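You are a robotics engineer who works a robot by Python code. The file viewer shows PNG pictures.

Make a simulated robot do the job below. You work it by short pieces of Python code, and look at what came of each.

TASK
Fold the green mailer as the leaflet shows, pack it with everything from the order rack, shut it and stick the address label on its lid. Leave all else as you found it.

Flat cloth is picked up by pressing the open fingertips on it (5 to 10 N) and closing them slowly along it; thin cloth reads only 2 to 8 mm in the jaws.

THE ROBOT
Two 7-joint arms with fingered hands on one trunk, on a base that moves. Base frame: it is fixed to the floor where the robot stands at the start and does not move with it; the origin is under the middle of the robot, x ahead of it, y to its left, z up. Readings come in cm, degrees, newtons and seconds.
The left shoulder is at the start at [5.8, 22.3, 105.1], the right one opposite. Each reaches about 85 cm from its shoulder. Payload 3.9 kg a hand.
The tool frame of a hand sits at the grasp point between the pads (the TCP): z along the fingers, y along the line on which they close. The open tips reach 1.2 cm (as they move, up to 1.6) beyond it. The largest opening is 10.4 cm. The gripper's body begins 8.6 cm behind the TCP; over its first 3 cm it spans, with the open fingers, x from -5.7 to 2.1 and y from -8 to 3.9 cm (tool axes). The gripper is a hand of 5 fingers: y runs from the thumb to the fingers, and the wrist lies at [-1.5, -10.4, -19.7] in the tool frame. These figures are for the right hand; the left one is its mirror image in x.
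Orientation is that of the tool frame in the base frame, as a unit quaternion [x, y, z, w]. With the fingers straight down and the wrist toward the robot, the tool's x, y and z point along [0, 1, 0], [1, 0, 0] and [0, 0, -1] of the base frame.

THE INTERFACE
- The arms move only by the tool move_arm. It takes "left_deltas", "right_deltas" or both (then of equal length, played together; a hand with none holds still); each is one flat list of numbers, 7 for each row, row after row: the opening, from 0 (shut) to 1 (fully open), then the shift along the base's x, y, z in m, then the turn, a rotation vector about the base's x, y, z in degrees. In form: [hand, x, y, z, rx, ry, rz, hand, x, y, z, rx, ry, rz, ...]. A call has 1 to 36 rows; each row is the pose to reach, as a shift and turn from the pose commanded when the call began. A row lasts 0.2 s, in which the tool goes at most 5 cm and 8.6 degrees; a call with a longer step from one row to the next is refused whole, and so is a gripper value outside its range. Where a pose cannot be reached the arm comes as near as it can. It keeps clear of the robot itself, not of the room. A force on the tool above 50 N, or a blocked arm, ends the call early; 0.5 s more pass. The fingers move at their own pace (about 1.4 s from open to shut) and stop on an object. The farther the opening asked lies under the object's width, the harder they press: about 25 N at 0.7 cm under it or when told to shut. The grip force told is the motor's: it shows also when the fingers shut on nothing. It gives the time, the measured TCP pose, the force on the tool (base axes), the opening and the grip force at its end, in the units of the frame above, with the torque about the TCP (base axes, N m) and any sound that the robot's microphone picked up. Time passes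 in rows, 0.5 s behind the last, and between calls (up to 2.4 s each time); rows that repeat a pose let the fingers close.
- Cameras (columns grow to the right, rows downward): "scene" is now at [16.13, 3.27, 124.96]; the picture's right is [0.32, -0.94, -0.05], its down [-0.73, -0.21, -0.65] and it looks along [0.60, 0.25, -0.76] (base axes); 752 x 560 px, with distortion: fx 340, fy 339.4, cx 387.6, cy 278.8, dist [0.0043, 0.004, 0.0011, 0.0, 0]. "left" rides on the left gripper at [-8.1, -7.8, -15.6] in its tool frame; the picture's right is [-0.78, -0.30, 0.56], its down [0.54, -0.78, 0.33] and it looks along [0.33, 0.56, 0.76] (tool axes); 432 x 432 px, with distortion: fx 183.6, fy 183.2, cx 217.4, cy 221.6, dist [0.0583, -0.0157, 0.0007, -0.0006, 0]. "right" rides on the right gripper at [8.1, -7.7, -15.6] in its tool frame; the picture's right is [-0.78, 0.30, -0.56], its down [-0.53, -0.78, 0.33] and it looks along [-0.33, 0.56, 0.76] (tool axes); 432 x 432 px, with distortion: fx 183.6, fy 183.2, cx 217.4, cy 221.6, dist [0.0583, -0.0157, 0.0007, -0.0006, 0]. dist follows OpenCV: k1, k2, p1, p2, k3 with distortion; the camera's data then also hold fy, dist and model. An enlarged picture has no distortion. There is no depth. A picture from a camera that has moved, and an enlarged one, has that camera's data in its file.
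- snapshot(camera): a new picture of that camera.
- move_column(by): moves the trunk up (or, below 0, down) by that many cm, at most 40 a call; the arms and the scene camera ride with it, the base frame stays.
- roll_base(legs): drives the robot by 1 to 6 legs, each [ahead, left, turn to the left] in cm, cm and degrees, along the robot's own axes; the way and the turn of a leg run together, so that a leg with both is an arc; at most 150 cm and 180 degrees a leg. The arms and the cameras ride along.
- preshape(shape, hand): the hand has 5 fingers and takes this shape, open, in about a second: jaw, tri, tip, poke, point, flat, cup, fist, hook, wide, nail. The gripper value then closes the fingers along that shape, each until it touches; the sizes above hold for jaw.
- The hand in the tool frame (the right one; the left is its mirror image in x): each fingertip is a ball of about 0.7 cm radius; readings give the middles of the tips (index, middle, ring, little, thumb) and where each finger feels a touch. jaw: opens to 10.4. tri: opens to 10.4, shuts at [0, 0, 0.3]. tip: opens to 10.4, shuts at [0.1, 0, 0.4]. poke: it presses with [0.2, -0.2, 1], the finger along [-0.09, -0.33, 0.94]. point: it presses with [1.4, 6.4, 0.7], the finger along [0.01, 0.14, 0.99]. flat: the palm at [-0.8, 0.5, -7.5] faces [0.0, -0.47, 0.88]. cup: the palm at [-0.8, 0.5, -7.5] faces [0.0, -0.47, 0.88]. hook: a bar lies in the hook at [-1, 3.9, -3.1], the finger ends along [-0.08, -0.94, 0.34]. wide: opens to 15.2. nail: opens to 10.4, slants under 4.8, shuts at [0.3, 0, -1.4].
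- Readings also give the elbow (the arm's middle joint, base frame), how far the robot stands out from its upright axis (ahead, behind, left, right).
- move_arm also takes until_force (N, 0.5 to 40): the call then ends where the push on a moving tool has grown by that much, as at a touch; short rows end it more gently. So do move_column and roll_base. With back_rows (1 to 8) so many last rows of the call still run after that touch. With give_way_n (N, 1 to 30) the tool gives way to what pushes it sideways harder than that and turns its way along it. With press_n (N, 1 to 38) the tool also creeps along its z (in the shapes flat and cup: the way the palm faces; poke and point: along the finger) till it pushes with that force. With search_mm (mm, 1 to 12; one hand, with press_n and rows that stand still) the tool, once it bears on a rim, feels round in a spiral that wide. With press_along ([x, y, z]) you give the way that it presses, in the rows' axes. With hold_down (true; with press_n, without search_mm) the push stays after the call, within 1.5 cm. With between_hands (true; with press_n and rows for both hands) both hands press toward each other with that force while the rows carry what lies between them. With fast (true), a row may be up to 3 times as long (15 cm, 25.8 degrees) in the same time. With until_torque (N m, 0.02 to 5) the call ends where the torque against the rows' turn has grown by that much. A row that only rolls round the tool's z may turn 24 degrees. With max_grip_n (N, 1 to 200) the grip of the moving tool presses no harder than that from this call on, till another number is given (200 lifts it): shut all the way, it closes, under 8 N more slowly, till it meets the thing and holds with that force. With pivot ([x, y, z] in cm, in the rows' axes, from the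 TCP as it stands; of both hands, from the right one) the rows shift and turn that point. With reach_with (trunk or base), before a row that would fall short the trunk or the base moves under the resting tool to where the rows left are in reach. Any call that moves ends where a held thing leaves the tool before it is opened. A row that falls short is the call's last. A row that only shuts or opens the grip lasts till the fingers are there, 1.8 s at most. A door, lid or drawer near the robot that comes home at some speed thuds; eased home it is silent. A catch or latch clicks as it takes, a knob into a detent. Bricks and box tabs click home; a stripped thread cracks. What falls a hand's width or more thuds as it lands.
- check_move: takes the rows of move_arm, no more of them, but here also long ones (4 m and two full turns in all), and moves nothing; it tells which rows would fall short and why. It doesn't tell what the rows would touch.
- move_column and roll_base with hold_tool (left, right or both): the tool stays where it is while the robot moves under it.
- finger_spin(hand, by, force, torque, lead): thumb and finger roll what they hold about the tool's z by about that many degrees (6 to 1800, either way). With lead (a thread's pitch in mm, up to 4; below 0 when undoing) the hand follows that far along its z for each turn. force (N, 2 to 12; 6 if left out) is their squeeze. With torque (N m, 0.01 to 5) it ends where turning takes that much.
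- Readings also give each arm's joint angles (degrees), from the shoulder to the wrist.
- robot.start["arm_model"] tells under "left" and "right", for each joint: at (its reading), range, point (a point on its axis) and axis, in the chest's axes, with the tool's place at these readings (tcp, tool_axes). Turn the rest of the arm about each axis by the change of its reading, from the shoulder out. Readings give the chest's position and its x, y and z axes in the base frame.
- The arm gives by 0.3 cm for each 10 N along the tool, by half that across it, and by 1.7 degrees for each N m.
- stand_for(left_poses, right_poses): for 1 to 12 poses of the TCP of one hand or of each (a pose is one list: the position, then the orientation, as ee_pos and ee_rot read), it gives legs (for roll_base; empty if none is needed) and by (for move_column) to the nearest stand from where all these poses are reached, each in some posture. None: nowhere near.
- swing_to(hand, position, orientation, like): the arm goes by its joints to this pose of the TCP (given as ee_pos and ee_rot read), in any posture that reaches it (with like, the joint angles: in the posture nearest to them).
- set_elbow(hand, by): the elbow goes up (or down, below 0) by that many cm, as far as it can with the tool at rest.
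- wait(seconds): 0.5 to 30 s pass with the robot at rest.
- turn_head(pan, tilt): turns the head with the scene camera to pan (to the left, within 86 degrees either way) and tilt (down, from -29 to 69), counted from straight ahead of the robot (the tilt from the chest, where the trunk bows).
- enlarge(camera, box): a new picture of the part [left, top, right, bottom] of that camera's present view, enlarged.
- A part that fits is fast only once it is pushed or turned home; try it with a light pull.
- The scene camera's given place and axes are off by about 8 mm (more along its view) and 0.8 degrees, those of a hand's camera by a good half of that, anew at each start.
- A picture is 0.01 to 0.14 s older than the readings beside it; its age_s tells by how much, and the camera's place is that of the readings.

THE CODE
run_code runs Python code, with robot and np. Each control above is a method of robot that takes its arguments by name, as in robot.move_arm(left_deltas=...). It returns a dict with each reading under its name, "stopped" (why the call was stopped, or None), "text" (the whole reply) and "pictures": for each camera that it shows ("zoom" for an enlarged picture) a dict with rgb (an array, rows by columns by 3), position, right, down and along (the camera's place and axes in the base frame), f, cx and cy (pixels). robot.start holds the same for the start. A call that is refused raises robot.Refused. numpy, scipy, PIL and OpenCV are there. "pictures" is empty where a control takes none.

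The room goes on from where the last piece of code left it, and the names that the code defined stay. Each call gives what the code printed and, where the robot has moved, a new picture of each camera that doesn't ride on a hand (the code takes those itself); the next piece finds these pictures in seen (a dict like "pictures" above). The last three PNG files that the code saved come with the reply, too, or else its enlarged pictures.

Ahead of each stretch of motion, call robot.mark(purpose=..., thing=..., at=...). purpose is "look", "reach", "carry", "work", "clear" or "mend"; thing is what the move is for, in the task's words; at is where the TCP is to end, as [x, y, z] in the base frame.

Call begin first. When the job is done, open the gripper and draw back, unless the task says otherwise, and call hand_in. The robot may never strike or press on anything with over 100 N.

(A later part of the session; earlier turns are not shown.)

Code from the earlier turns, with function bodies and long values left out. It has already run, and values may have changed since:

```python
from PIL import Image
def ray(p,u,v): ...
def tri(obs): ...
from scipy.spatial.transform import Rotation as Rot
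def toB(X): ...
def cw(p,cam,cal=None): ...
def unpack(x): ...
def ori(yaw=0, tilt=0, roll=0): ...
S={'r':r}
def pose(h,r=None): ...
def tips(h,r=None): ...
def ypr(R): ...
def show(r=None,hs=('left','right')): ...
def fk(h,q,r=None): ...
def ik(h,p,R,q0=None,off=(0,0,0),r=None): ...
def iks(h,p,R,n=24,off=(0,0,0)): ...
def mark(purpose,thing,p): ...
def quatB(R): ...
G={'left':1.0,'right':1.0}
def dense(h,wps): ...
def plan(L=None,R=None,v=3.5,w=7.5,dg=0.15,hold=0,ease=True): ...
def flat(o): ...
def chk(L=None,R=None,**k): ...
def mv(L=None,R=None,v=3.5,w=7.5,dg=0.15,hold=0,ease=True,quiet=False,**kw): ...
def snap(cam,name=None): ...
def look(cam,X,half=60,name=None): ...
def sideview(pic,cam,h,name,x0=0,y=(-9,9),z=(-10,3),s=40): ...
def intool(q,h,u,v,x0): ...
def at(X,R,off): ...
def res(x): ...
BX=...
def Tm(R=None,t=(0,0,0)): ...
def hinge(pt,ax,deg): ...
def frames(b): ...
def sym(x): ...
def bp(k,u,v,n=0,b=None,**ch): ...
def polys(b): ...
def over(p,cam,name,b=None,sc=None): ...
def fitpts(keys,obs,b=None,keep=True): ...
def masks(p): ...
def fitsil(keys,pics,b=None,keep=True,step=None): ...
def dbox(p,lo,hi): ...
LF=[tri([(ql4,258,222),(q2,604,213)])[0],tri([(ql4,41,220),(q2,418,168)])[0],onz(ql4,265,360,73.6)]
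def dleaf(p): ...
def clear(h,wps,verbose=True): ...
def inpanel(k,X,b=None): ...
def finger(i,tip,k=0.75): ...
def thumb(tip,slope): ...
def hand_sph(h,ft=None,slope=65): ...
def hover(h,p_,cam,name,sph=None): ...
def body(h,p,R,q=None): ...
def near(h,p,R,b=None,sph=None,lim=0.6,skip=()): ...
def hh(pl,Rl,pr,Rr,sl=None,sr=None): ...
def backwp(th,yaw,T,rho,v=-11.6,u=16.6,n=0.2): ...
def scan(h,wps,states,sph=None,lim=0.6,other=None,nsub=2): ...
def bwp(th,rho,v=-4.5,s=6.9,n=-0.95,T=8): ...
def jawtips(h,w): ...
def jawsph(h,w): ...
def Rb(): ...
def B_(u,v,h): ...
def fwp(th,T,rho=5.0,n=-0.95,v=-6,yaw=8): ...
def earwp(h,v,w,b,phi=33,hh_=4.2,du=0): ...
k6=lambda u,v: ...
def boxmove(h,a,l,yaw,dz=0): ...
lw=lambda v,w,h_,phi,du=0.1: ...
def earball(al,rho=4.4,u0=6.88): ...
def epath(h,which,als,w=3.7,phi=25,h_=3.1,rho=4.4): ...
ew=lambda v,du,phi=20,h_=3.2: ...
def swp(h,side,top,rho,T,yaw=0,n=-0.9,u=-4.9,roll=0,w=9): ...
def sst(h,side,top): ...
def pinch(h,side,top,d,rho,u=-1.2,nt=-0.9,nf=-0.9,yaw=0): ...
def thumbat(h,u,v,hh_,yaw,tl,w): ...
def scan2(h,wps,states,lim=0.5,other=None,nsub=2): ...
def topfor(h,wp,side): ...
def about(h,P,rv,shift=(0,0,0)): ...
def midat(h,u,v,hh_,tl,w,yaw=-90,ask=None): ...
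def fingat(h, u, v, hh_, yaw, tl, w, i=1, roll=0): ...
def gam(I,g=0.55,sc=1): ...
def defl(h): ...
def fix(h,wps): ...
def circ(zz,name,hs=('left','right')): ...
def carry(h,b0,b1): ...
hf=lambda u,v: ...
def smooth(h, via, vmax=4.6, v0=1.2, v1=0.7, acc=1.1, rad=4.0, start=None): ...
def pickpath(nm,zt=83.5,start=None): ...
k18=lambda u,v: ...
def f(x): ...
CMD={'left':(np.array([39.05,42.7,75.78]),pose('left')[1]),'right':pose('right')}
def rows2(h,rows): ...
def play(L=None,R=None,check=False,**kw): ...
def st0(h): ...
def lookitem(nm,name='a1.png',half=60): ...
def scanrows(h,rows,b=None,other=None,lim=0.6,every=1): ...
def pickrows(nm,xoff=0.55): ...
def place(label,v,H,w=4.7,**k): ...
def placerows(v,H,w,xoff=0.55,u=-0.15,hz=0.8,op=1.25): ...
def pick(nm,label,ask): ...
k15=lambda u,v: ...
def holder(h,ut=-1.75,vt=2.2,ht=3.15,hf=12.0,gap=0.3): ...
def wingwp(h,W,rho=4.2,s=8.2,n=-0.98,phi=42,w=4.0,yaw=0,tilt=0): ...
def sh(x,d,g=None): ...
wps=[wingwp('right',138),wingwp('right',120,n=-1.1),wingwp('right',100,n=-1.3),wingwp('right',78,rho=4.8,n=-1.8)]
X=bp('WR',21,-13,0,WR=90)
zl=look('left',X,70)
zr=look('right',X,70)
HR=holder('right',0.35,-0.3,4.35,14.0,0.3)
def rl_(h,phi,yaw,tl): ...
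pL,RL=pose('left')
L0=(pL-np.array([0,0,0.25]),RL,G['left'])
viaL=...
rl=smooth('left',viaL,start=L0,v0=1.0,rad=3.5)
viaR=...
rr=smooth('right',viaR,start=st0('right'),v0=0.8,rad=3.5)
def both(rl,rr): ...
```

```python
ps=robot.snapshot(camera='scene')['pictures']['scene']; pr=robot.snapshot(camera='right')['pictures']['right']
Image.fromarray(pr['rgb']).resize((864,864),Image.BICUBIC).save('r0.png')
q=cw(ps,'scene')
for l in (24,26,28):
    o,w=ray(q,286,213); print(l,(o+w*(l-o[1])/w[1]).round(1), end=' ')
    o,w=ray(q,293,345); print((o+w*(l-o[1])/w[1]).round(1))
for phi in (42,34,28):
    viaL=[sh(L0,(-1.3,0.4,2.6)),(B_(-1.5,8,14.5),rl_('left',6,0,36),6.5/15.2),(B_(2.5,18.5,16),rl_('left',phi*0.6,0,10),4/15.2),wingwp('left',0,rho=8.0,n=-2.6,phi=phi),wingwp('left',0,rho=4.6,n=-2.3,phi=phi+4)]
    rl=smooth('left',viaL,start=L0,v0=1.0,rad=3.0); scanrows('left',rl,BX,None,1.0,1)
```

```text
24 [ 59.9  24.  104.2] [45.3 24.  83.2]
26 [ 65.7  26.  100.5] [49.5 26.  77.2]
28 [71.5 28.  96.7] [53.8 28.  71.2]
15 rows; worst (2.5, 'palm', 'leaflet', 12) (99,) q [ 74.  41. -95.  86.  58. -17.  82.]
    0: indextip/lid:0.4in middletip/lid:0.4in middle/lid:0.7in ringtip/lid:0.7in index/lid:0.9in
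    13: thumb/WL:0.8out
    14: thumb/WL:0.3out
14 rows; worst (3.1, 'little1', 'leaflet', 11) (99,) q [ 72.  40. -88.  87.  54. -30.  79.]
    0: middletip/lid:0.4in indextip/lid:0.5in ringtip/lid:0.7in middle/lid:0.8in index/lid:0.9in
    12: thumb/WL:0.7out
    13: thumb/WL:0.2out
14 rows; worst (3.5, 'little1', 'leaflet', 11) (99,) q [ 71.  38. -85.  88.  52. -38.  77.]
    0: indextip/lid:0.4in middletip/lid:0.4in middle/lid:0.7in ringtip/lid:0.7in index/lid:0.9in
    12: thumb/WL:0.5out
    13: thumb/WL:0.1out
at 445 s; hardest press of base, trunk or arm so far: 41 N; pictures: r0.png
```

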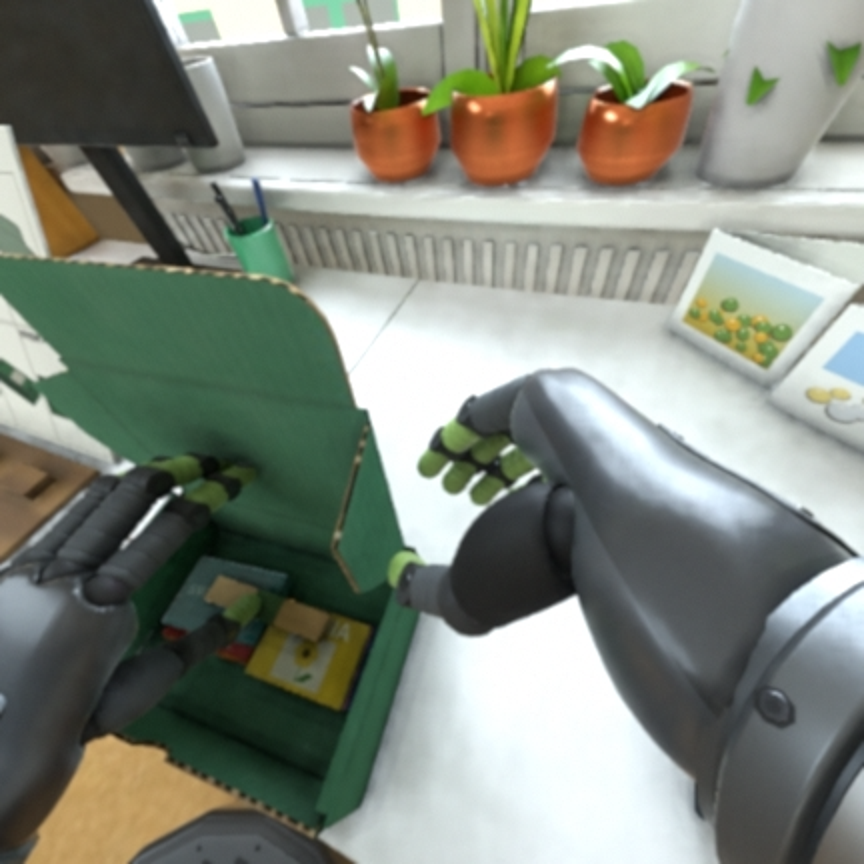

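```python
print(np.round(LF,1)); print(tri([(cw(ps,'scene'),286,213),(cw(pr,'right'),6.5,63)]))
for phi,yw in ((32,0),(32,-12),(26,-12)):
    viaL=[sh(L0,(-1.3,0.4,2.6)),(B_(-1.5,8,14.5),rl_('left',6,0,36),6.5/15.2),(B_(2.5,18.5,16),rl_('left',phi*0.6,yw/2,10),4/15.2),wingwp('left',0,rho=7.8,n=-2.5,phi=phi,yaw=yw),wingwp('left',0,rho=4.8,n=-2.4,phi=38,yaw=yw/2)]
    rl=smooth('left',viaL,start=L0,v0=1.0,rad=2.6); scanrows('left',rl,BX,None,1.3,1)
```

```text
[[ 65.8  25.5 100.4]
 [ 67.7  68.8  99.5]
 [ 51.5  26.6  73.6]]
(array([67.07, 26.44, 99.64]), [array([ 0. , -0.2]), array([0. , 0.4])])
14 rows; worst (3.3, 'little1', 'leaflet', 11) (99,) q [ 71.  40. -86.  87.  55. -30.  77.]
    0: indextip/lid:0.4in middletip/lid:0.4in ringtip/lid:0.7in middle/lid:0.8in index/lid:0.9in ring/lid:1.2in
    12: thumb/WL:0.7out
    13: thumb/WL:0.4out
15 rows; worst (3.2, 'palm', 'leaflet', 11) (99,) q [ 73.  39. -89.  83.  70. -26.  61.]
    0: indextip/lid:0.4in middletip/lid:0.4in middle/lid:0.7in ringtip/lid:0.7in index/lid:0.9in ring/lid:1.1in
    9: indextip/WL:1.2out
    13: thumb/WL:0.8out
    14: thumb/WL:0.6out
15 rows; worst (3.5, 'palm', 'leaflet', 11) (99,) q [ 72.  39. -87.  83.  70. -28.  60.]
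    0: indextip/lid:0.4in middletip/lid:0.4in ringtip/lid:0.7in middle/lid:0.8in index/lid:0.9in ring/lid:1.2in
    12: thumb/WL:1.1out
    13: thumb/WL:0.7out
    14: thumb/WL:0.6out
at 445 s; hardest press of base, trunk or arm so far: 41 N; pictures: none, as the robot has not moved
```

```python
phi,yw=30,-8
viaL=[sh(L0,(-1.3,0.4,2.6)),(B_(-1.5,8,14.5),rl_('left',6,0,36),6.5/15.2),(B_(2.5,18.6,16),rl_('left',phi*0.6,yw/2,10),4/15.2),wingwp('left',0,rho=7.9,n=-2.5,phi=phi,yaw=yw),wingwp('left',0,rho=4.8,n=-2.4,phi=38,yaw=yw/2)]
rl=smooth('left',viaL,start=L0,v0=1.0,rad=2.6); scanrows('left',rl,BX,None,1.0,1); both(rl,rr)
mark('reach','left wing of the lid (right hand steadies the mailer)',viaL[-1][0])
r=play(rl,rr,max_grip_n=200)
print([inpanel('base',t).round(2) for t in tips('right')])
pl=robot.snapshot(camera='left')['pictures']['left']; over(pl,'left','l0.png',sc=2)
pr=robot.snapshot(camera='right')['pictures']['right']; over(pr,'right','r0.png',sc=2)
```

```text
15 rows; worst (3.3, 'palm', 'leaflet', 11) (99,) q [ 72.  40. -88.  84.  65. -28.  67.]
    0: indextip/lid:0.4in middletip/lid:0.4in middle/lid:0.7in ringtip/lid:0.7in index/lid:0.9in
    13: thumb/WL:0.7out
    14: thumb/WL:0.5out
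[(11.5, 'index0', 'thumbtip'), (13.5, 'index0', 'thumbtip'), (15.4, 'cam', 'thumb2'), (14.1, 'cam', 'cam'), (10.8, 'cam', 'cam'), (9.2, 'cam', 'cam'), (10.2, 'cam', 'cam'), (13.0, 'cam', 'cam'), (16.4, 'cam', 'cam'), (20.3, 'cam', 'cam'), (21.2, 'thumbtip', 'indextip'), (18.4, 'thumbtip', 'indextip'), (15.4, 'thumbtip', 'indextip'), (13.7, 'thumbtip', 'indextip'), (13.3, 'thumbtip', 'indextip')]
t=449.6 stopped=None
 left: p [55.27 13.72 88.42] ytr [ -0.09   0.01 -37.86] F [ 0.03  1.14 -0.5 ] w 3.88 g 0.1 q [70.5, 39.6, -84.9, 85.7, 62.6, -30.1, 66.8] el [ 23.    47.34 109.04]
 right: p [47.03 -1.77 83.34] ytr [ 3.88 56.51  0.28] F [-0.12  0.66  1.3 ] w 10.24 g 0.1 q [61.5, 27.2, -117.3, 99.1, 135.7, 88.6, -58.2] el [ 23.22 -30.03 102.24]
   right_touch : [None, None, None, None, [0.38, -6.54, 0.74]]
   left joints allow a turn about the tool's z of : [10.0, -120.0]
   right joints allow a turn about the tool's z of : [160.0, -120.0]
   hardest press of base, trunk or arm so far : 41 N
[array([ 6.81,  0.24, 14.22]), array([ 6.98, -1.42, 14.28]), array([ 6.73, -3.14, 14.51]), array([ 4.93, -4.68, 15.32]), array([ 0.45, -0.4 ,  4.71])]
at 450 s; hardest press of base, trunk or arm so far: 41 N; pictures: scene, l0.png, r0.png
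```

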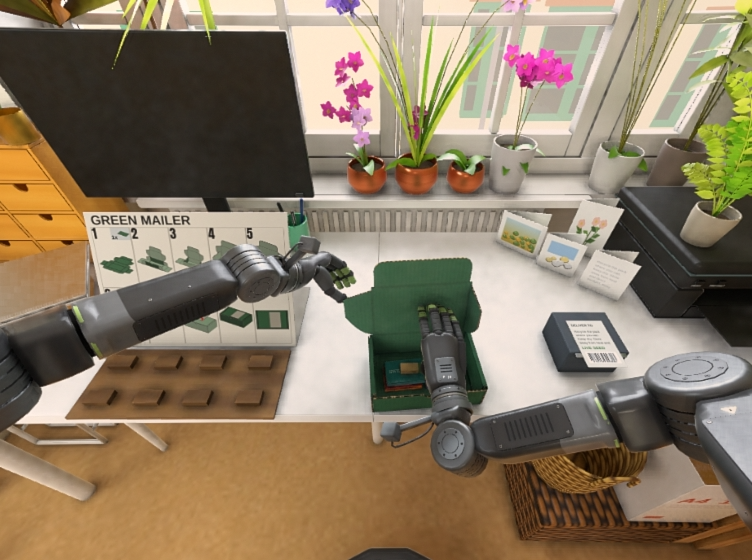

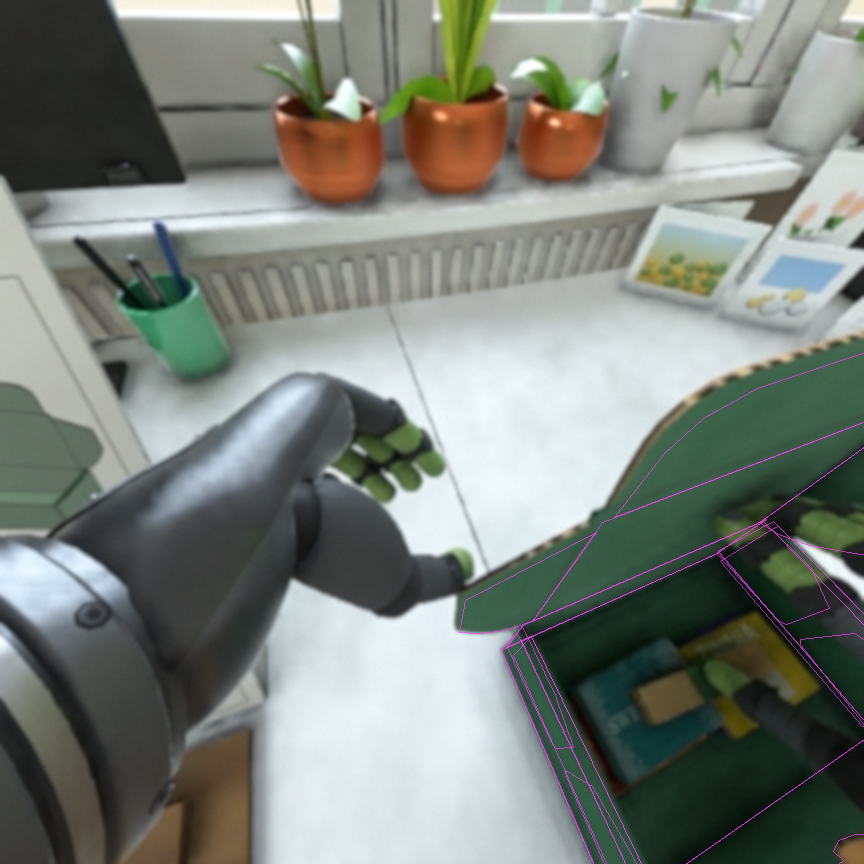

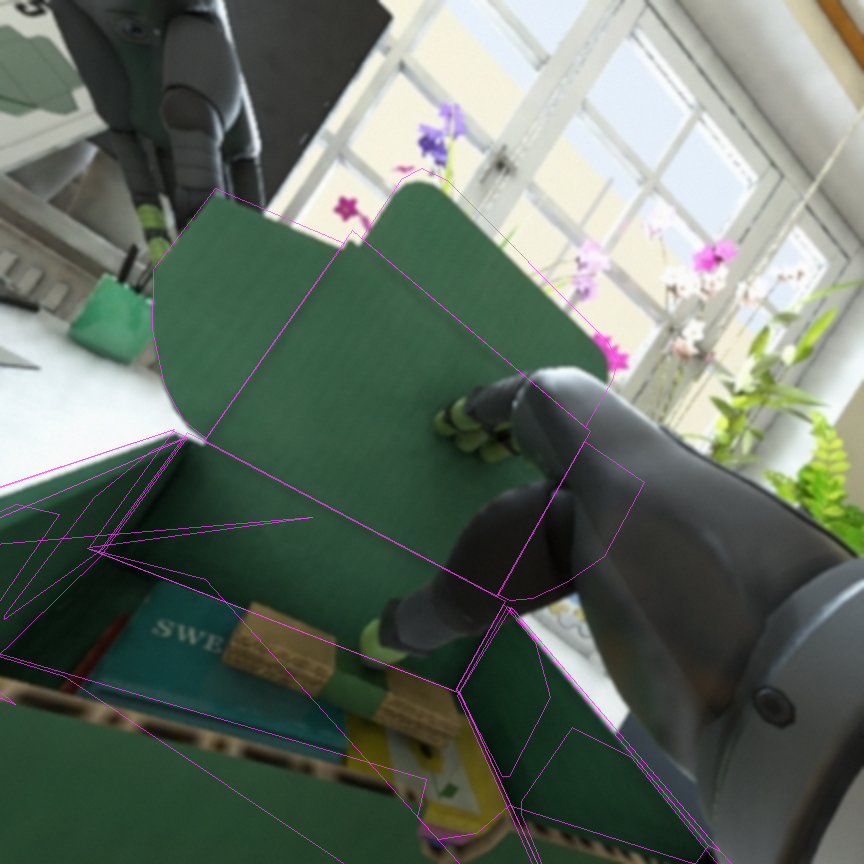

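```python
mark('work','green mailer (hold it down)',pose('right')[0])
r=play(None,[st0('right')]*3,press_n=8,press_along=[0,0,-1],hold_down=True,quiet=True)
print([inpanel('base',t).round(2) for t in tips('right')],r['stopped'])
BX['lid']=-0.1
wps=[wingwp('left',2,rho=4.4,n=-1.2,phi=40,yaw=-2)]+[wingwp('left',W) for W in (18,32,45,58,70,82,94,106,118,130)]
rl=smooth('left',wps,start=st0('left'),vmax=1.25,v0=0.7,v1=0.5,rad=0.5)
mark('work','left wing of the lid',wps[-1][0])
r=play(rl,None,until_force=10)
X=bp('WL',21,13,0,WL=125)
zl=look('left',X,80); zr=look('right',X,70)
over(zl,'left','zl.png',dict(BX,WL=124),sc=1.6); over(zr,'right','zr.png',dict(BX,WL=124),sc=1.6)
```

```text
[array([ 6.79, -0.12, 13.85]), array([ 6.96, -1.78, 13.91]), array([ 6.7 , -3.5 , 14.13]), array([ 4.91, -5.05, 14.95]), array([ 0.61, -0.63,  4.75])] None
t=455.8 stopped=None
 left: p [49.2   6.84 88.84] ytr [  3.76   0.32 -41.9 ] F [-0.58  1.22  1.  ] w 3.82 g 0.0 q [60.6, 36.9, -77.1, 100.9, 34.5, -41.0, 94.2] el [ 21.66  45.92 104.47]
   left_touch : [None, None, None, None, [-0.42, -2.31, 0.66]]
   right_still pressing with : 8
   right_touch : [None, None, None, None, [0.73, -4.87, 1.21]]
   left joints allow a turn about the tool's z of : [350.0, -140.0]
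   hardest press of base, trunk or arm so far : 41 N
  off left [-0.35  0.05  0.01]
at 456 s; hardest press of base, trunk or arm so far: 41 N; pictures: scene, zl.png, zr.png
```

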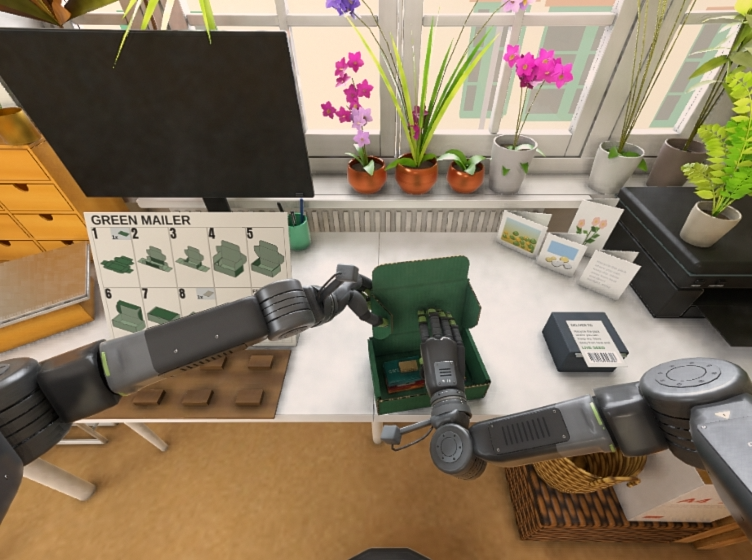

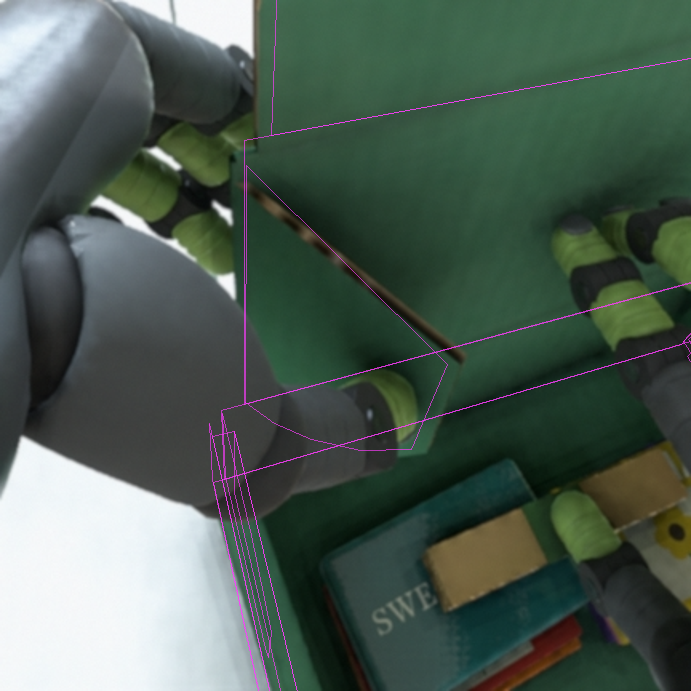

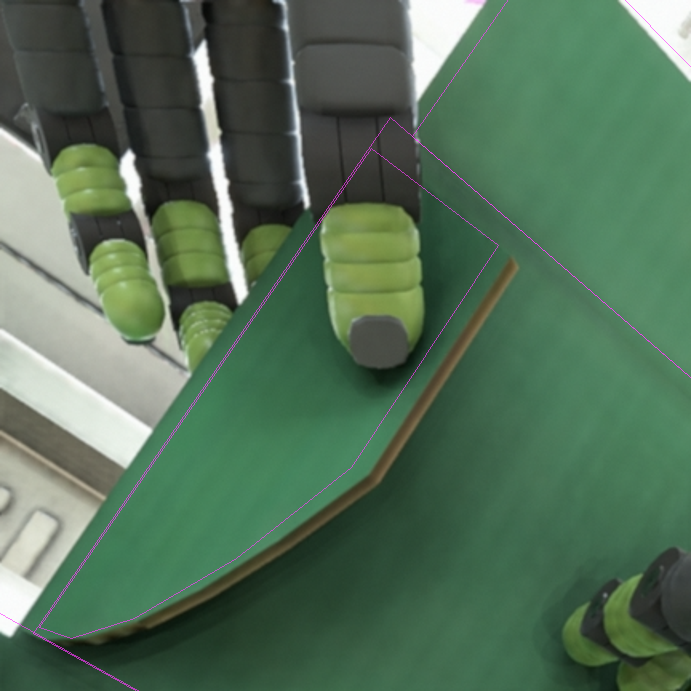

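```python
zs=look('scene',B_(0,0,10),110,None); over(zs,'scene','zs.png',dict(BX,WL=130),sc=1.8)
print(zs['rgb'].shape)
```

```text
(561, 752, 3)
at 458 s; hardest press of base, trunk or arm so far: 41 N; pictures: zs.png
```

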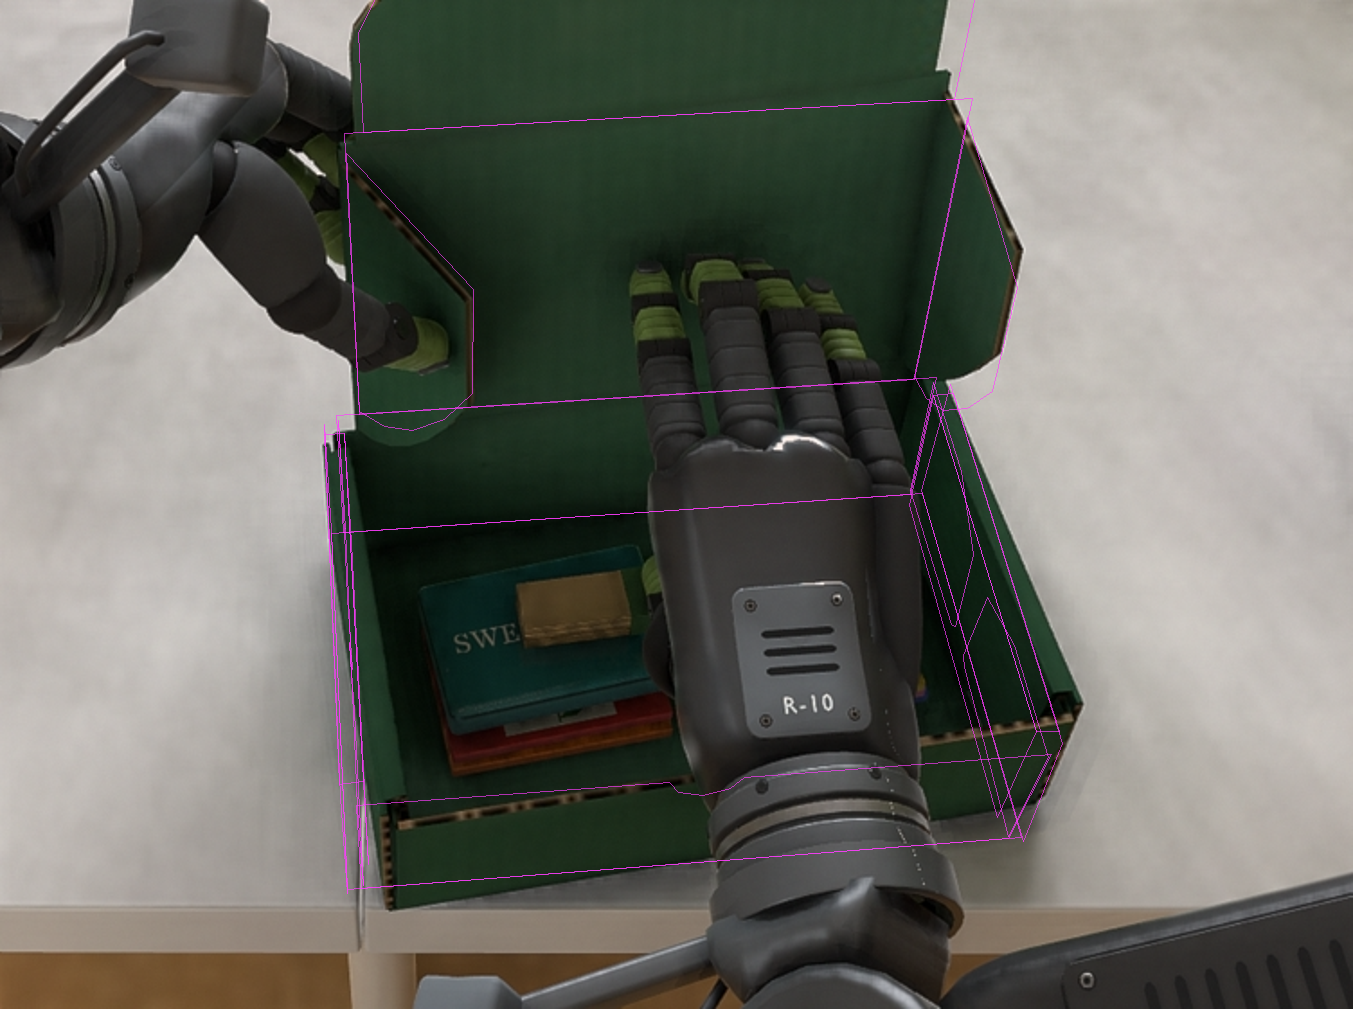

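```python
def px(u,v,s): return np.array([(u+.5)/s-.5,(v+.5)/s-.5])
obs=[(zs,'scene',k,uv,px(*p_,1.8)) for k,uv,p_ in [('OL',(-6.85,11),(392,908)),('OR',(-6.85,-17.4),(1078,706)),('lid',(26.25,-9.78),(946,71)),('WR',(23.5,-15.28),(1017,249)),('WR',(18.8,-15.28),(997,353)),('WL',(23.5,15.28),(470,294)),('F',(-13.15,10.55),(398,822)),('F',(-13.15,-10.55),(1068,710))]]
obs+=[(zr,'right',k,uv,px(*p_,1.6)) for k,uv,p_ in [('WL',(23.5,15.28),(518,265)),('WL',(18.8,15.28),(380,485))]]
obs+=[(zl,'left',k,uv,px(*p_,1.6)) for k,uv,p_ in [('WL',(23.5,15.28),(465,354)),('lid',(26.25,9.78),(240,152))]]
BX['WL']=128
fitpts(['a','l','yaw','lid','WL','WR','F'],obs)
over(zs,'scene','zs.png',sc=1.8)
print([bp('base',u,v).round(2) for u in(-6.85,6.85) for v in (11.2,-11.2)])
```

```text
{'a': 43.96, 'l': -2.11, 'yaw': 9.13, 'lid': -0.98, 'WL': 127.5, 'WR': 84.32, 'F': 86.23} res [-4.  0.  3. -3.  3. -1.  1. -0. -1.  1.  2. -0. -1. -1.  3.  1.  1. -1. -2. -1.  0. -1. -1.  3.]
[array([35.42,  7.86, 73.7 ]), array([ 38.97, -14.26,  73.7 ]), array([48.95, 10.04, 73.7 ]), array([ 52.5 , -12.08,  73.7 ])]
at 458 s; hardest press of base, trunk or arm so far: 41 N; pictures: zs.png
```

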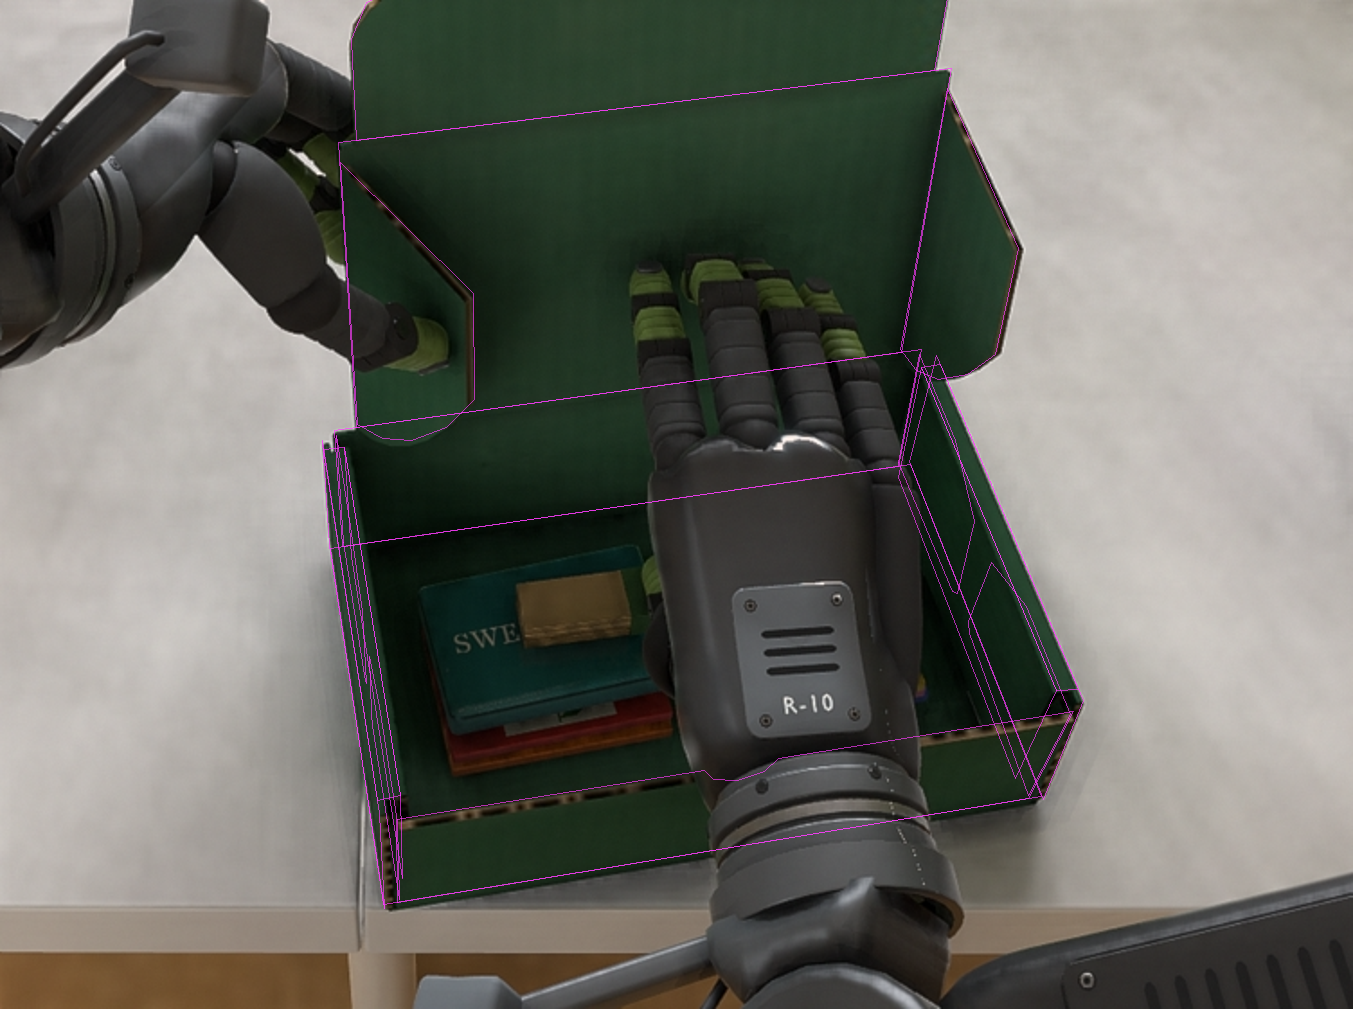

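```python
print('thumb in WL',inpanel('WL',tips('left')[4]).round(2),'R tips',[inpanel('lid',t).round(2) for t in tips('right')[:4]],inpanel('base',tips('right')[4]).round(2))
def tuckwp(T,L=None,rho=4.3,n=-0.95,v=-0.5,tilt=0,w=4.6,phi=0,yaw=0):
    L=BX['lid'] if L is None else L
    R=Rb()*Rot.from_euler('z',yaw,degrees=True)*Rot.from_rotvec([-phi,0,0],degrees=True)*ori(0,tilt)
    return (at(bp('T',26.25+rho,v,n,T=T,lid=L),R,jawtips('left',w)[4]),R,w/15.2)
BX['WL']=86
pR,RR=pose('right'); sR=jawsph('right',10.2)
for T,tl,n in ((0,-12,-2.0),(0,-12,-1.0),(20,-10,-.95),(45,-6,-.95),(70,-3,-.95),(100,0,-.95)):
    p,R,g=tuckwp(T,0,tilt=tl,n=n); q,e,_=ik('left',p,R); b=dict(BX,T=T,lid=0)
    print(T,p.round(1),q.round(),round(e,1),near('left',p,R,b,jawsph('left',g*15.2),1.0),'|',near('right',pR,RR,b,sR,1.5),hh(p,R,pR,RR,jawsph('left',g*15.2),sR))
print('back stop')
for yw,tl,ro,w,vc in ((90,15,0,7,-1),(85,10,0,7,-1),(90,0,0,7,-1),(85,15,10,7,-1),(85,15,-10,7,-1),(85,25,0,7,-1)):
    R=Rb()*ori(yw,tl,ro); t=jawtips('right',w); T_=Rb().inv().apply(R.apply(t)); 
    p=B_(8.05-T_[[0,4],0].min(),vc,4.6); q,e,el=ik('right',p,R,np.array([100,45,-130,80,60,0,60.]))
    print(yw,tl,ro,p.round(1),q.round(),round(e,1),'reach',np.linalg.norm(el[5]-el[1]).round(1),(T_[[0,4]]+inpanel('base',p)).round(1).tolist())
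    for L in (0,30,50,68): print('     ',L,near('right',p,R,dict(BX,lid=L,T=85),jawsph('right',w),1.0))
print(S['r']['stands out'],S['r']['trunk travel left (down, up)'])
```

```text
thumb in WL [21.23 14.09 -0.97] R tips [array([19.6 ,  0.23,  1.17]), array([19.6 , -1.42,  1.23]), array([19.79, -3.11,  1.66]), array([20.45, -4.49,  3.64])] [0.85 0.43 4.42]
0 [57.1 -0.5 97. ] [ 86.  -7. -76.  46.  54. -84.  60.] 0.0 thumb/T:0.6out | indextip/lid:0.3in middletip/lid:0.4in index/lid:0.8in middle/lid:0.9in ringtip/lid:0.9in ring/lid:1.4in (9.0, 'thumbtip', 'middle2')
0 [56.1 -0.7 97.1] [ 86.  -5. -77.  50.  55. -85.  63.] 0.0 thumb/T:-0.4out thumbtip/T:0.1out | indextip/lid:0.3in middletip/lid:0.4in index/lid:0.8in middle/lid:0.9in ringtip/lid:0.9in ring/lid:1.4in (8.6, 'thumbtip', 'middle2')
20 [54.6 -0.9 97.4] [ 86.  -3. -79.  58.  54. -86.  68.] 0.0 thumb/T:0.0out thumbtip/T:0.1out | indextip/lid:0.3in middletip/lid:0.4in index/lid:0.8in middle/lid:0.9in ringtip/lid:0.9in ring/lid:1.4in (8.0, 'thumbtip', 'middle1')
45 [52.8 -1.2 97. ] [ 86.   0. -82.  68.  51. -88.  75.] 0.0 thumbtip/T:0.1out thumb/T:0.3out | indextip/lid:0.3in middletip/lid:0.4in index/lid:0.8in middle/lid:0.9in ringtip/lid:0.9in ring/lid:1.4in (6.7, 'thumbtip', 'middle1')
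70 [51.4 -1.4 95.9] [ 85.   1. -84.  74.  48. -88.  81.] 0.0 thumbtip/T:0.1out thumb/T:0.6out | indextip/lid:0.3in middletip/lid:0.4in index/lid:0.8in middle/lid:0.9in ringtip/lid:0.9in ring/lid:1.4in (5.1, 'thumbtip', 'middle1')
100 [50.6 -1.6 94. ] [ 83.   2. -86.  78.  43. -88.  85.] 0.0 thumbtip/T:0.0out indextip/lid:0.8out middletip/lid:0.8out thumb/T:0.8out ringtip/lid:1.0out indextip/T:1.0out middletip/T:1.0in | indextip/lid:0.3in middletip/lid:0.4in index/lid:0.8in middle/lid:0.9in ringtip/lid:0.9in ring/lid:1.4in (2.9, 'thumbtip', 'middle1')
back stop
90 15 0 [52.6 -1.7 78.3] [  76.    4. -145.   15.   17.   76.   65.] 0.0 reach 63.0 [[8.0, 3.2, 5.3], [8.6, -5.0, 3.2]]
      0 palm/lid:-1.4out index/lid:-1.0out cuff/lid:-0.9out thumb/lid:-0.7out cuff/WR:-0.7out index/B:-0.1out indextip/B:0.1out thumb/B:0.3out indextip/lid:0.7out thumbtip/B:0.8out cuff/T:0.9in
      30 index/B:-0.1out index/lid:-0.1out indextip/B:0.1out thumb/B:0.3out thumb/lid:0.3out thumbtip/B:0.8out indextip/lid:0.8out
      50 index/B:-0.1out index/lid:-0.1out indextip/B:0.1out thumb/B:0.3out thumb/lid:0.3out thumbtip/B:0.8out indextip/lid:0.8in
      68 index/B:-0.1out index/lid:-0.0out indextip/B:0.1out thumb/B:0.3out thumb/lid:0.4out thumbtip/B:0.8out indextip/lid:0.8in
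85 10 0 [52.4 -1.8 78.3] [  85.    9. -145.   37.   14.   59.   68.] 0.0 reach 61.0 [[8.2, 3.3, 4.9], [8.0, -5.1, 3.6]]
      0 cuff/lid:-1.9out palm/lid:-1.7out cuff/WR:-1.6in thumb/lid:-1.4out index/lid:-1.0in cuff/T:-0.8in thumb/B:-0.2out bracket/WR:-0.1out index/B:0.1out thumbtip/B:0.2out wrist/lid:0.2out indextip/B:0.3out wrist/WR:0.5out wrist/T:0.6out bracket/T:0.8in middle/lid:0.9out
      30 thumb/B:-0.2out thumb/lid:-0.2out index/B:0.1out index/lid:0.1out thumbtip/B:0.2out indextip/B:0.3out bracket/lid:0.7out cam/T:0.7out
      50 thumb/B:-0.2out thumb/lid:-0.2out index/B:0.1out index/lid:0.1out thumbtip/B:0.2out indextip/B:0.3out
      68 thumb/B:-0.2out thumb/lid:-0.2out index/B:0.1out index/lid:0.1out thumbtip/B:0.2out indextip/B:0.3out
90 0 0 [52.6 -1.7 78.3] [  86.    5. -145.   35.    1.   59.   74.] 0.0 reach 61.3 [[8.0, 3.2, 4.2], [8.6, -5.2, 4.3]]
      0 palm/lid:-1.4out cuff/lid:-1.1out index/lid:-1.0out cuff/T:-0.9out thumb/lid:-0.8out bracket/T:-0.7out index/B:-0.2out wrist/lid:-0.0out bracket/lid:0.0in wrist/T:0.0out cuff/WR:-0.0in indextip/B:0.2out thumb/B:0.4out thumbtip/B:0.7out wrist/WR:0.7out cam/T:1.0out
      30 index/B:-0.2out index/lid:-0.2out indextip/B:0.2out thumb/B:0.4out thumb/lid:0.4out thumbtip/B:0.7out cam/T:0.9out
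      50 index/B:-0.2out index/lid:-0.2out indextip/B:0.2out thumb/B:0.4out thumb/lid:0.5out thumbtip/B:0.7out
      68 index/B:-0.2out index/lid:-0.2out indextip/B:0.2out thumb/B:0.4out thumb/lid:0.5out thumbtip/B:0.7out
85 15 10 [52.5 -1.8 78.3] [  73.    2. -145.    7.   15.   82.   75.] 1.5 reach 63.1 [[8.2, 3.2, 5.4], [8.0, -5.0, 3.2]]
      0 palm/lid:-0.2out index/lid:0.1out thumb/lid:0.1out index/B:0.2out indextip/B:0.2out thumb/B:0.2out thumbtip/B:0.2out cuff/lid:0.4out indextip/lid:0.6out cuff/WR:0.6out
      30 index/B:0.2out indextip/B:0.2out thumb/B:0.2out thumbtip/B:0.2out index/lid:0.2out thumb/lid:0.2out indextip/lid:0.7out
      50 index/B:0.2out indextip/B:0.2out thumb/B:0.2out thumbtip/B:0.2out index/lid:0.3out thumb/lid:0.3out indextip/lid:0.8in
      68 index/B:0.2out indextip/B:0.2out thumb/B:0.2out thumbtip/B:0.2out index/lid:0.3out thumb/lid:0.3out indextip/lid:0.8in
85 15 -10 [52.4 -1.8 78.3] [  88.   15. -145.   52.   25.   46.   50.] 0.0 reach 58.4 [[8.2, 3.2, 5.2], [8.0, -5.0, 3.2]]
      0 cuff/WR:-3.1out cuff/lid:-2.7in palm/lid:-1.7in thumb/lid:-1.1in thumb/B:-0.9out index/lid:-0.9out middle/lid:-0.5out index/B:-0.1out thumbtip/B:0.2out bracket/WR:0.2out indextip/B:0.3out cuff/T:0.3in indextip/lid:0.8out wrist/WR:0.9out
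      30 thumb/lid:-1.0out thumb/B:-0.9out index/B:-0.1out index/lid:-0.1out palm/lid:-0.0out thumbtip/B:0.2out indextip/B:0.3out cuff/lid:0.4out bracket/WR:0.7out cuff/WR:0.8out indextip/lid:0.9out cam/T:0.9out
      50 thumb/lid:-1.0out thumb/B:-0.9out index/B:-0.1out index/lid:-0.1out thumbtip/B:0.2out indextip/B:0.3out cam/lid:0.9in indextip/lid:1.0in
      68 thumb/B:-0.9out thumb/lid:-0.9out index/B:-0.1out index/lid:-0.0out thumbtip/B:0.2out indextip/B:0.3out indextip/lid:1.0in
85 25 0 [52.4 -1.8 78.3] [  73.    7. -145.   16.   28.   77.   61.] 0.0 reach 62.9 [[8.1, 3.0, 6.0], [8.0, -4.7, 2.6]]
      0 cuff/lid:-1.8out palm/lid:-1.7in cuff/WR:-1.6out thumb/lid:-1.5out index/lid:-1.0in thumb/B:-0.5out index/B:0.1out indextip/B:0.1out indextip/lid:0.2out thumbtip/B:0.3out thumb/WR:0.5in palm/WR:0.5in middle/lid:0.7out
      30 thumb/lid:-0.6out thumb/B:-0.5out index/B:0.1out indextip/B:0.1out index/lid:0.1out thumbtip/B:0.3out indextip/lid:0.3out
      50 thumb/lid:-0.6out thumb/B:-0.5out index/B:0.1out indextip/B:0.1out index/lid:0.1out thumbtip/B:0.3out indextip/lid:0.4out
      68 thumb/B:-0.5out thumb/lid:-0.5out index/B:0.1out indextip/B:0.1out index/lid:0.1out thumbtip/B:0.3out indextip/lid:0.4in
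[59.1, 36.8, 47.6, 42.8] [-29.9, 9.3]
at 458 s; hardest press of base, trunk or arm so far: 41 N; pictures: none, as the robot has not moved
```

```python
CMD['left']=pose('left')
pL,RL=pose('left'); tb=jawtips('left',4.0)[4]
def keepR(X,R=RL,w=4.0): return (at(X,R,jawtips('left',w)[4]),R,w/15.2)
d0=pL-keepR(bp('WL',21.23,14.09,-0.97,WL=127.5))[0]; print(d0)
push=keepR(bp('WL',21.23,14.09,-0.97,WL=132.5)); push=(push[0]+d0,push[1],push[2])
def lidat(s,v,n,phi,tl,w): 
    R=rl_('left',phi,0,tl); return keepR(bp('lid',13.2+s,v,n),R,w)
via=[keepR(bp('WL',21.3,14.0,-1.2,WL=108)),lidat(8.6,11.9,4.0,40,0,4),lidat(13.5,12.6,-0.6,28,-5,4.3),lidat(17.6,10.2,-3.0,14,-10,4.6),tuckwp(0,-1,n=-2.6,v=-0.3,tilt=-12),tuckwp(0,-1,n=-1.6,v=-0.3,tilt=-12)]
rl=[push]+smooth('left',via,start=push,v0=0.8,v1=0.9,vmax=4.0,rad=2.0)
scanrows('left',rl,BX,None,0.9,1); both(rl,[(pR,RR,10.2/15.2)])
arc=[tuckwp(T,L,n=n,v=-0.3,tilt=tl) for T,L,n,tl in ((6,2.5,-1.2,-12),(20,2.5,-1.0,-10),(35,2.5,-.95,-8),(50,2.5,-.95,-6),(65,2.5,-.95,-4),(80,2.5,-.95,-2),(94,2.5,-.95,0))]
ra=smooth('left',arc,start=rl[-1],vmax=1.2,v0=0.8,v1=0.5,rad=0.4); print(len(rl),len(ra))
play(rl+ra,None,check=True)
```

```text
[0.07 0.19 0.1 ]
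12 rows; worst (9.0, 'little1', 'leaflet', 5) (99,) q [ 89.  -5. -84.  47.  62. -81.  62.]
    0: thumb/WL:-0.9in indextip/lid:0.7out middletip/lid:0.9out
    1: thumb/WL:-0.9in indextip/lid:0.4out middletip/lid:0.6out index/lid:0.8out thumbtip/WL:0.9in
    2: thumbtip/WL:-0.7in thumb/WL:-0.5out indextip/lid:0.2out middletip/lid:0.5out indextip/WL:0.5in index/lid:0.6out middletip/WL:0.6out index/WL:0.8in
    11: thumb/T:0.2out thumbtip/T:0.7out
[(5.5, 'thumbtip', 'index1'), (6.1, 'thumbtip', 'index1'), (7.7, 'thumbtip', 'index1'), (9.6, 'thumbtip', 'index1'), (11.1, 'thumbtip', 'index1'), (12.4, 'thumbtip', 'index2'), (13.0, 'thumbtip', 'index2'), (12.5, 'thumbtip', 'index2'), (10.6, 'thumbtip', 'index2'), (9.8, 'thumbtip', 'middle2'), (9.3, 'thumbtip', 'middle2'), (8.9, 'thumbtip', 'middle2')]
12 9
21 rows: every row is in reach
left
at 460 s; hardest press of base, trunk or arm so far: 41 N; pictures: scene
```

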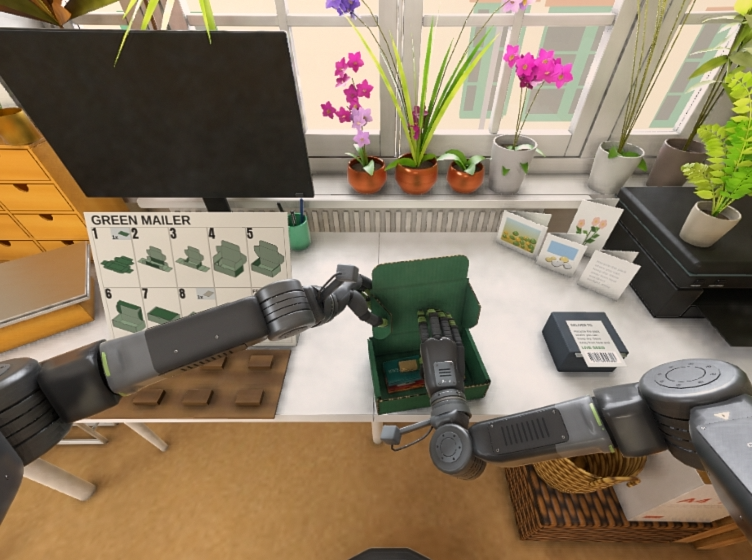

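```python
via[-1]=tuckwp(0,-1,n=-2.0,v=-0.3,tilt=-12); via[-2]=tuckwp(0,-1,n=-2.9,v=1.5,tilt=-12)
rl=[push,push]+smooth('left',via,start=push,v0=0.8,v1=0.9,vmax=4.0,rad=2.0)
mark('reach','tuck flap of the lid',via[-1][0])
r=play(rl,None)
zs=look('scene',B_(3,0,12),110,None); over(zs,'scene','zs.png',sc=1.5)
pl=robot.snapshot(camera='left')['pictures']['left']; over(pl,'left','l0.png',sc=2)
pr=robot.snapshot(camera='right')['pictures']['right']; over(pr,'right','r0.png',sc=2)
```

```text
t=463.9 stopped=None
 left: p [57.62 -0.32 96.79] ytr [  9.4  -11.94   0.26] F [0.5  0.27 0.1 ] w 4.58 g 0.2 q [89.7, -6.5, -85.3, 44.0, 63.0, -79.5, 61.4] el [ 30.61  22.28 117.34]
   right_still pressing with : 8
   right_touch : [None, None, None, None, [0.71, -4.72, 1.07]]
   left joints allow a turn about the tool's z of : [70.0, -20.0]
   hardest press of base, trunk or arm so far : 41 N
  off left [ 0.22 -0.07 -0.17]
at 465 s; hardest press of base, trunk or arm so far: 41 N; pictures: scene, zs.png, l0.png, r0.png
```

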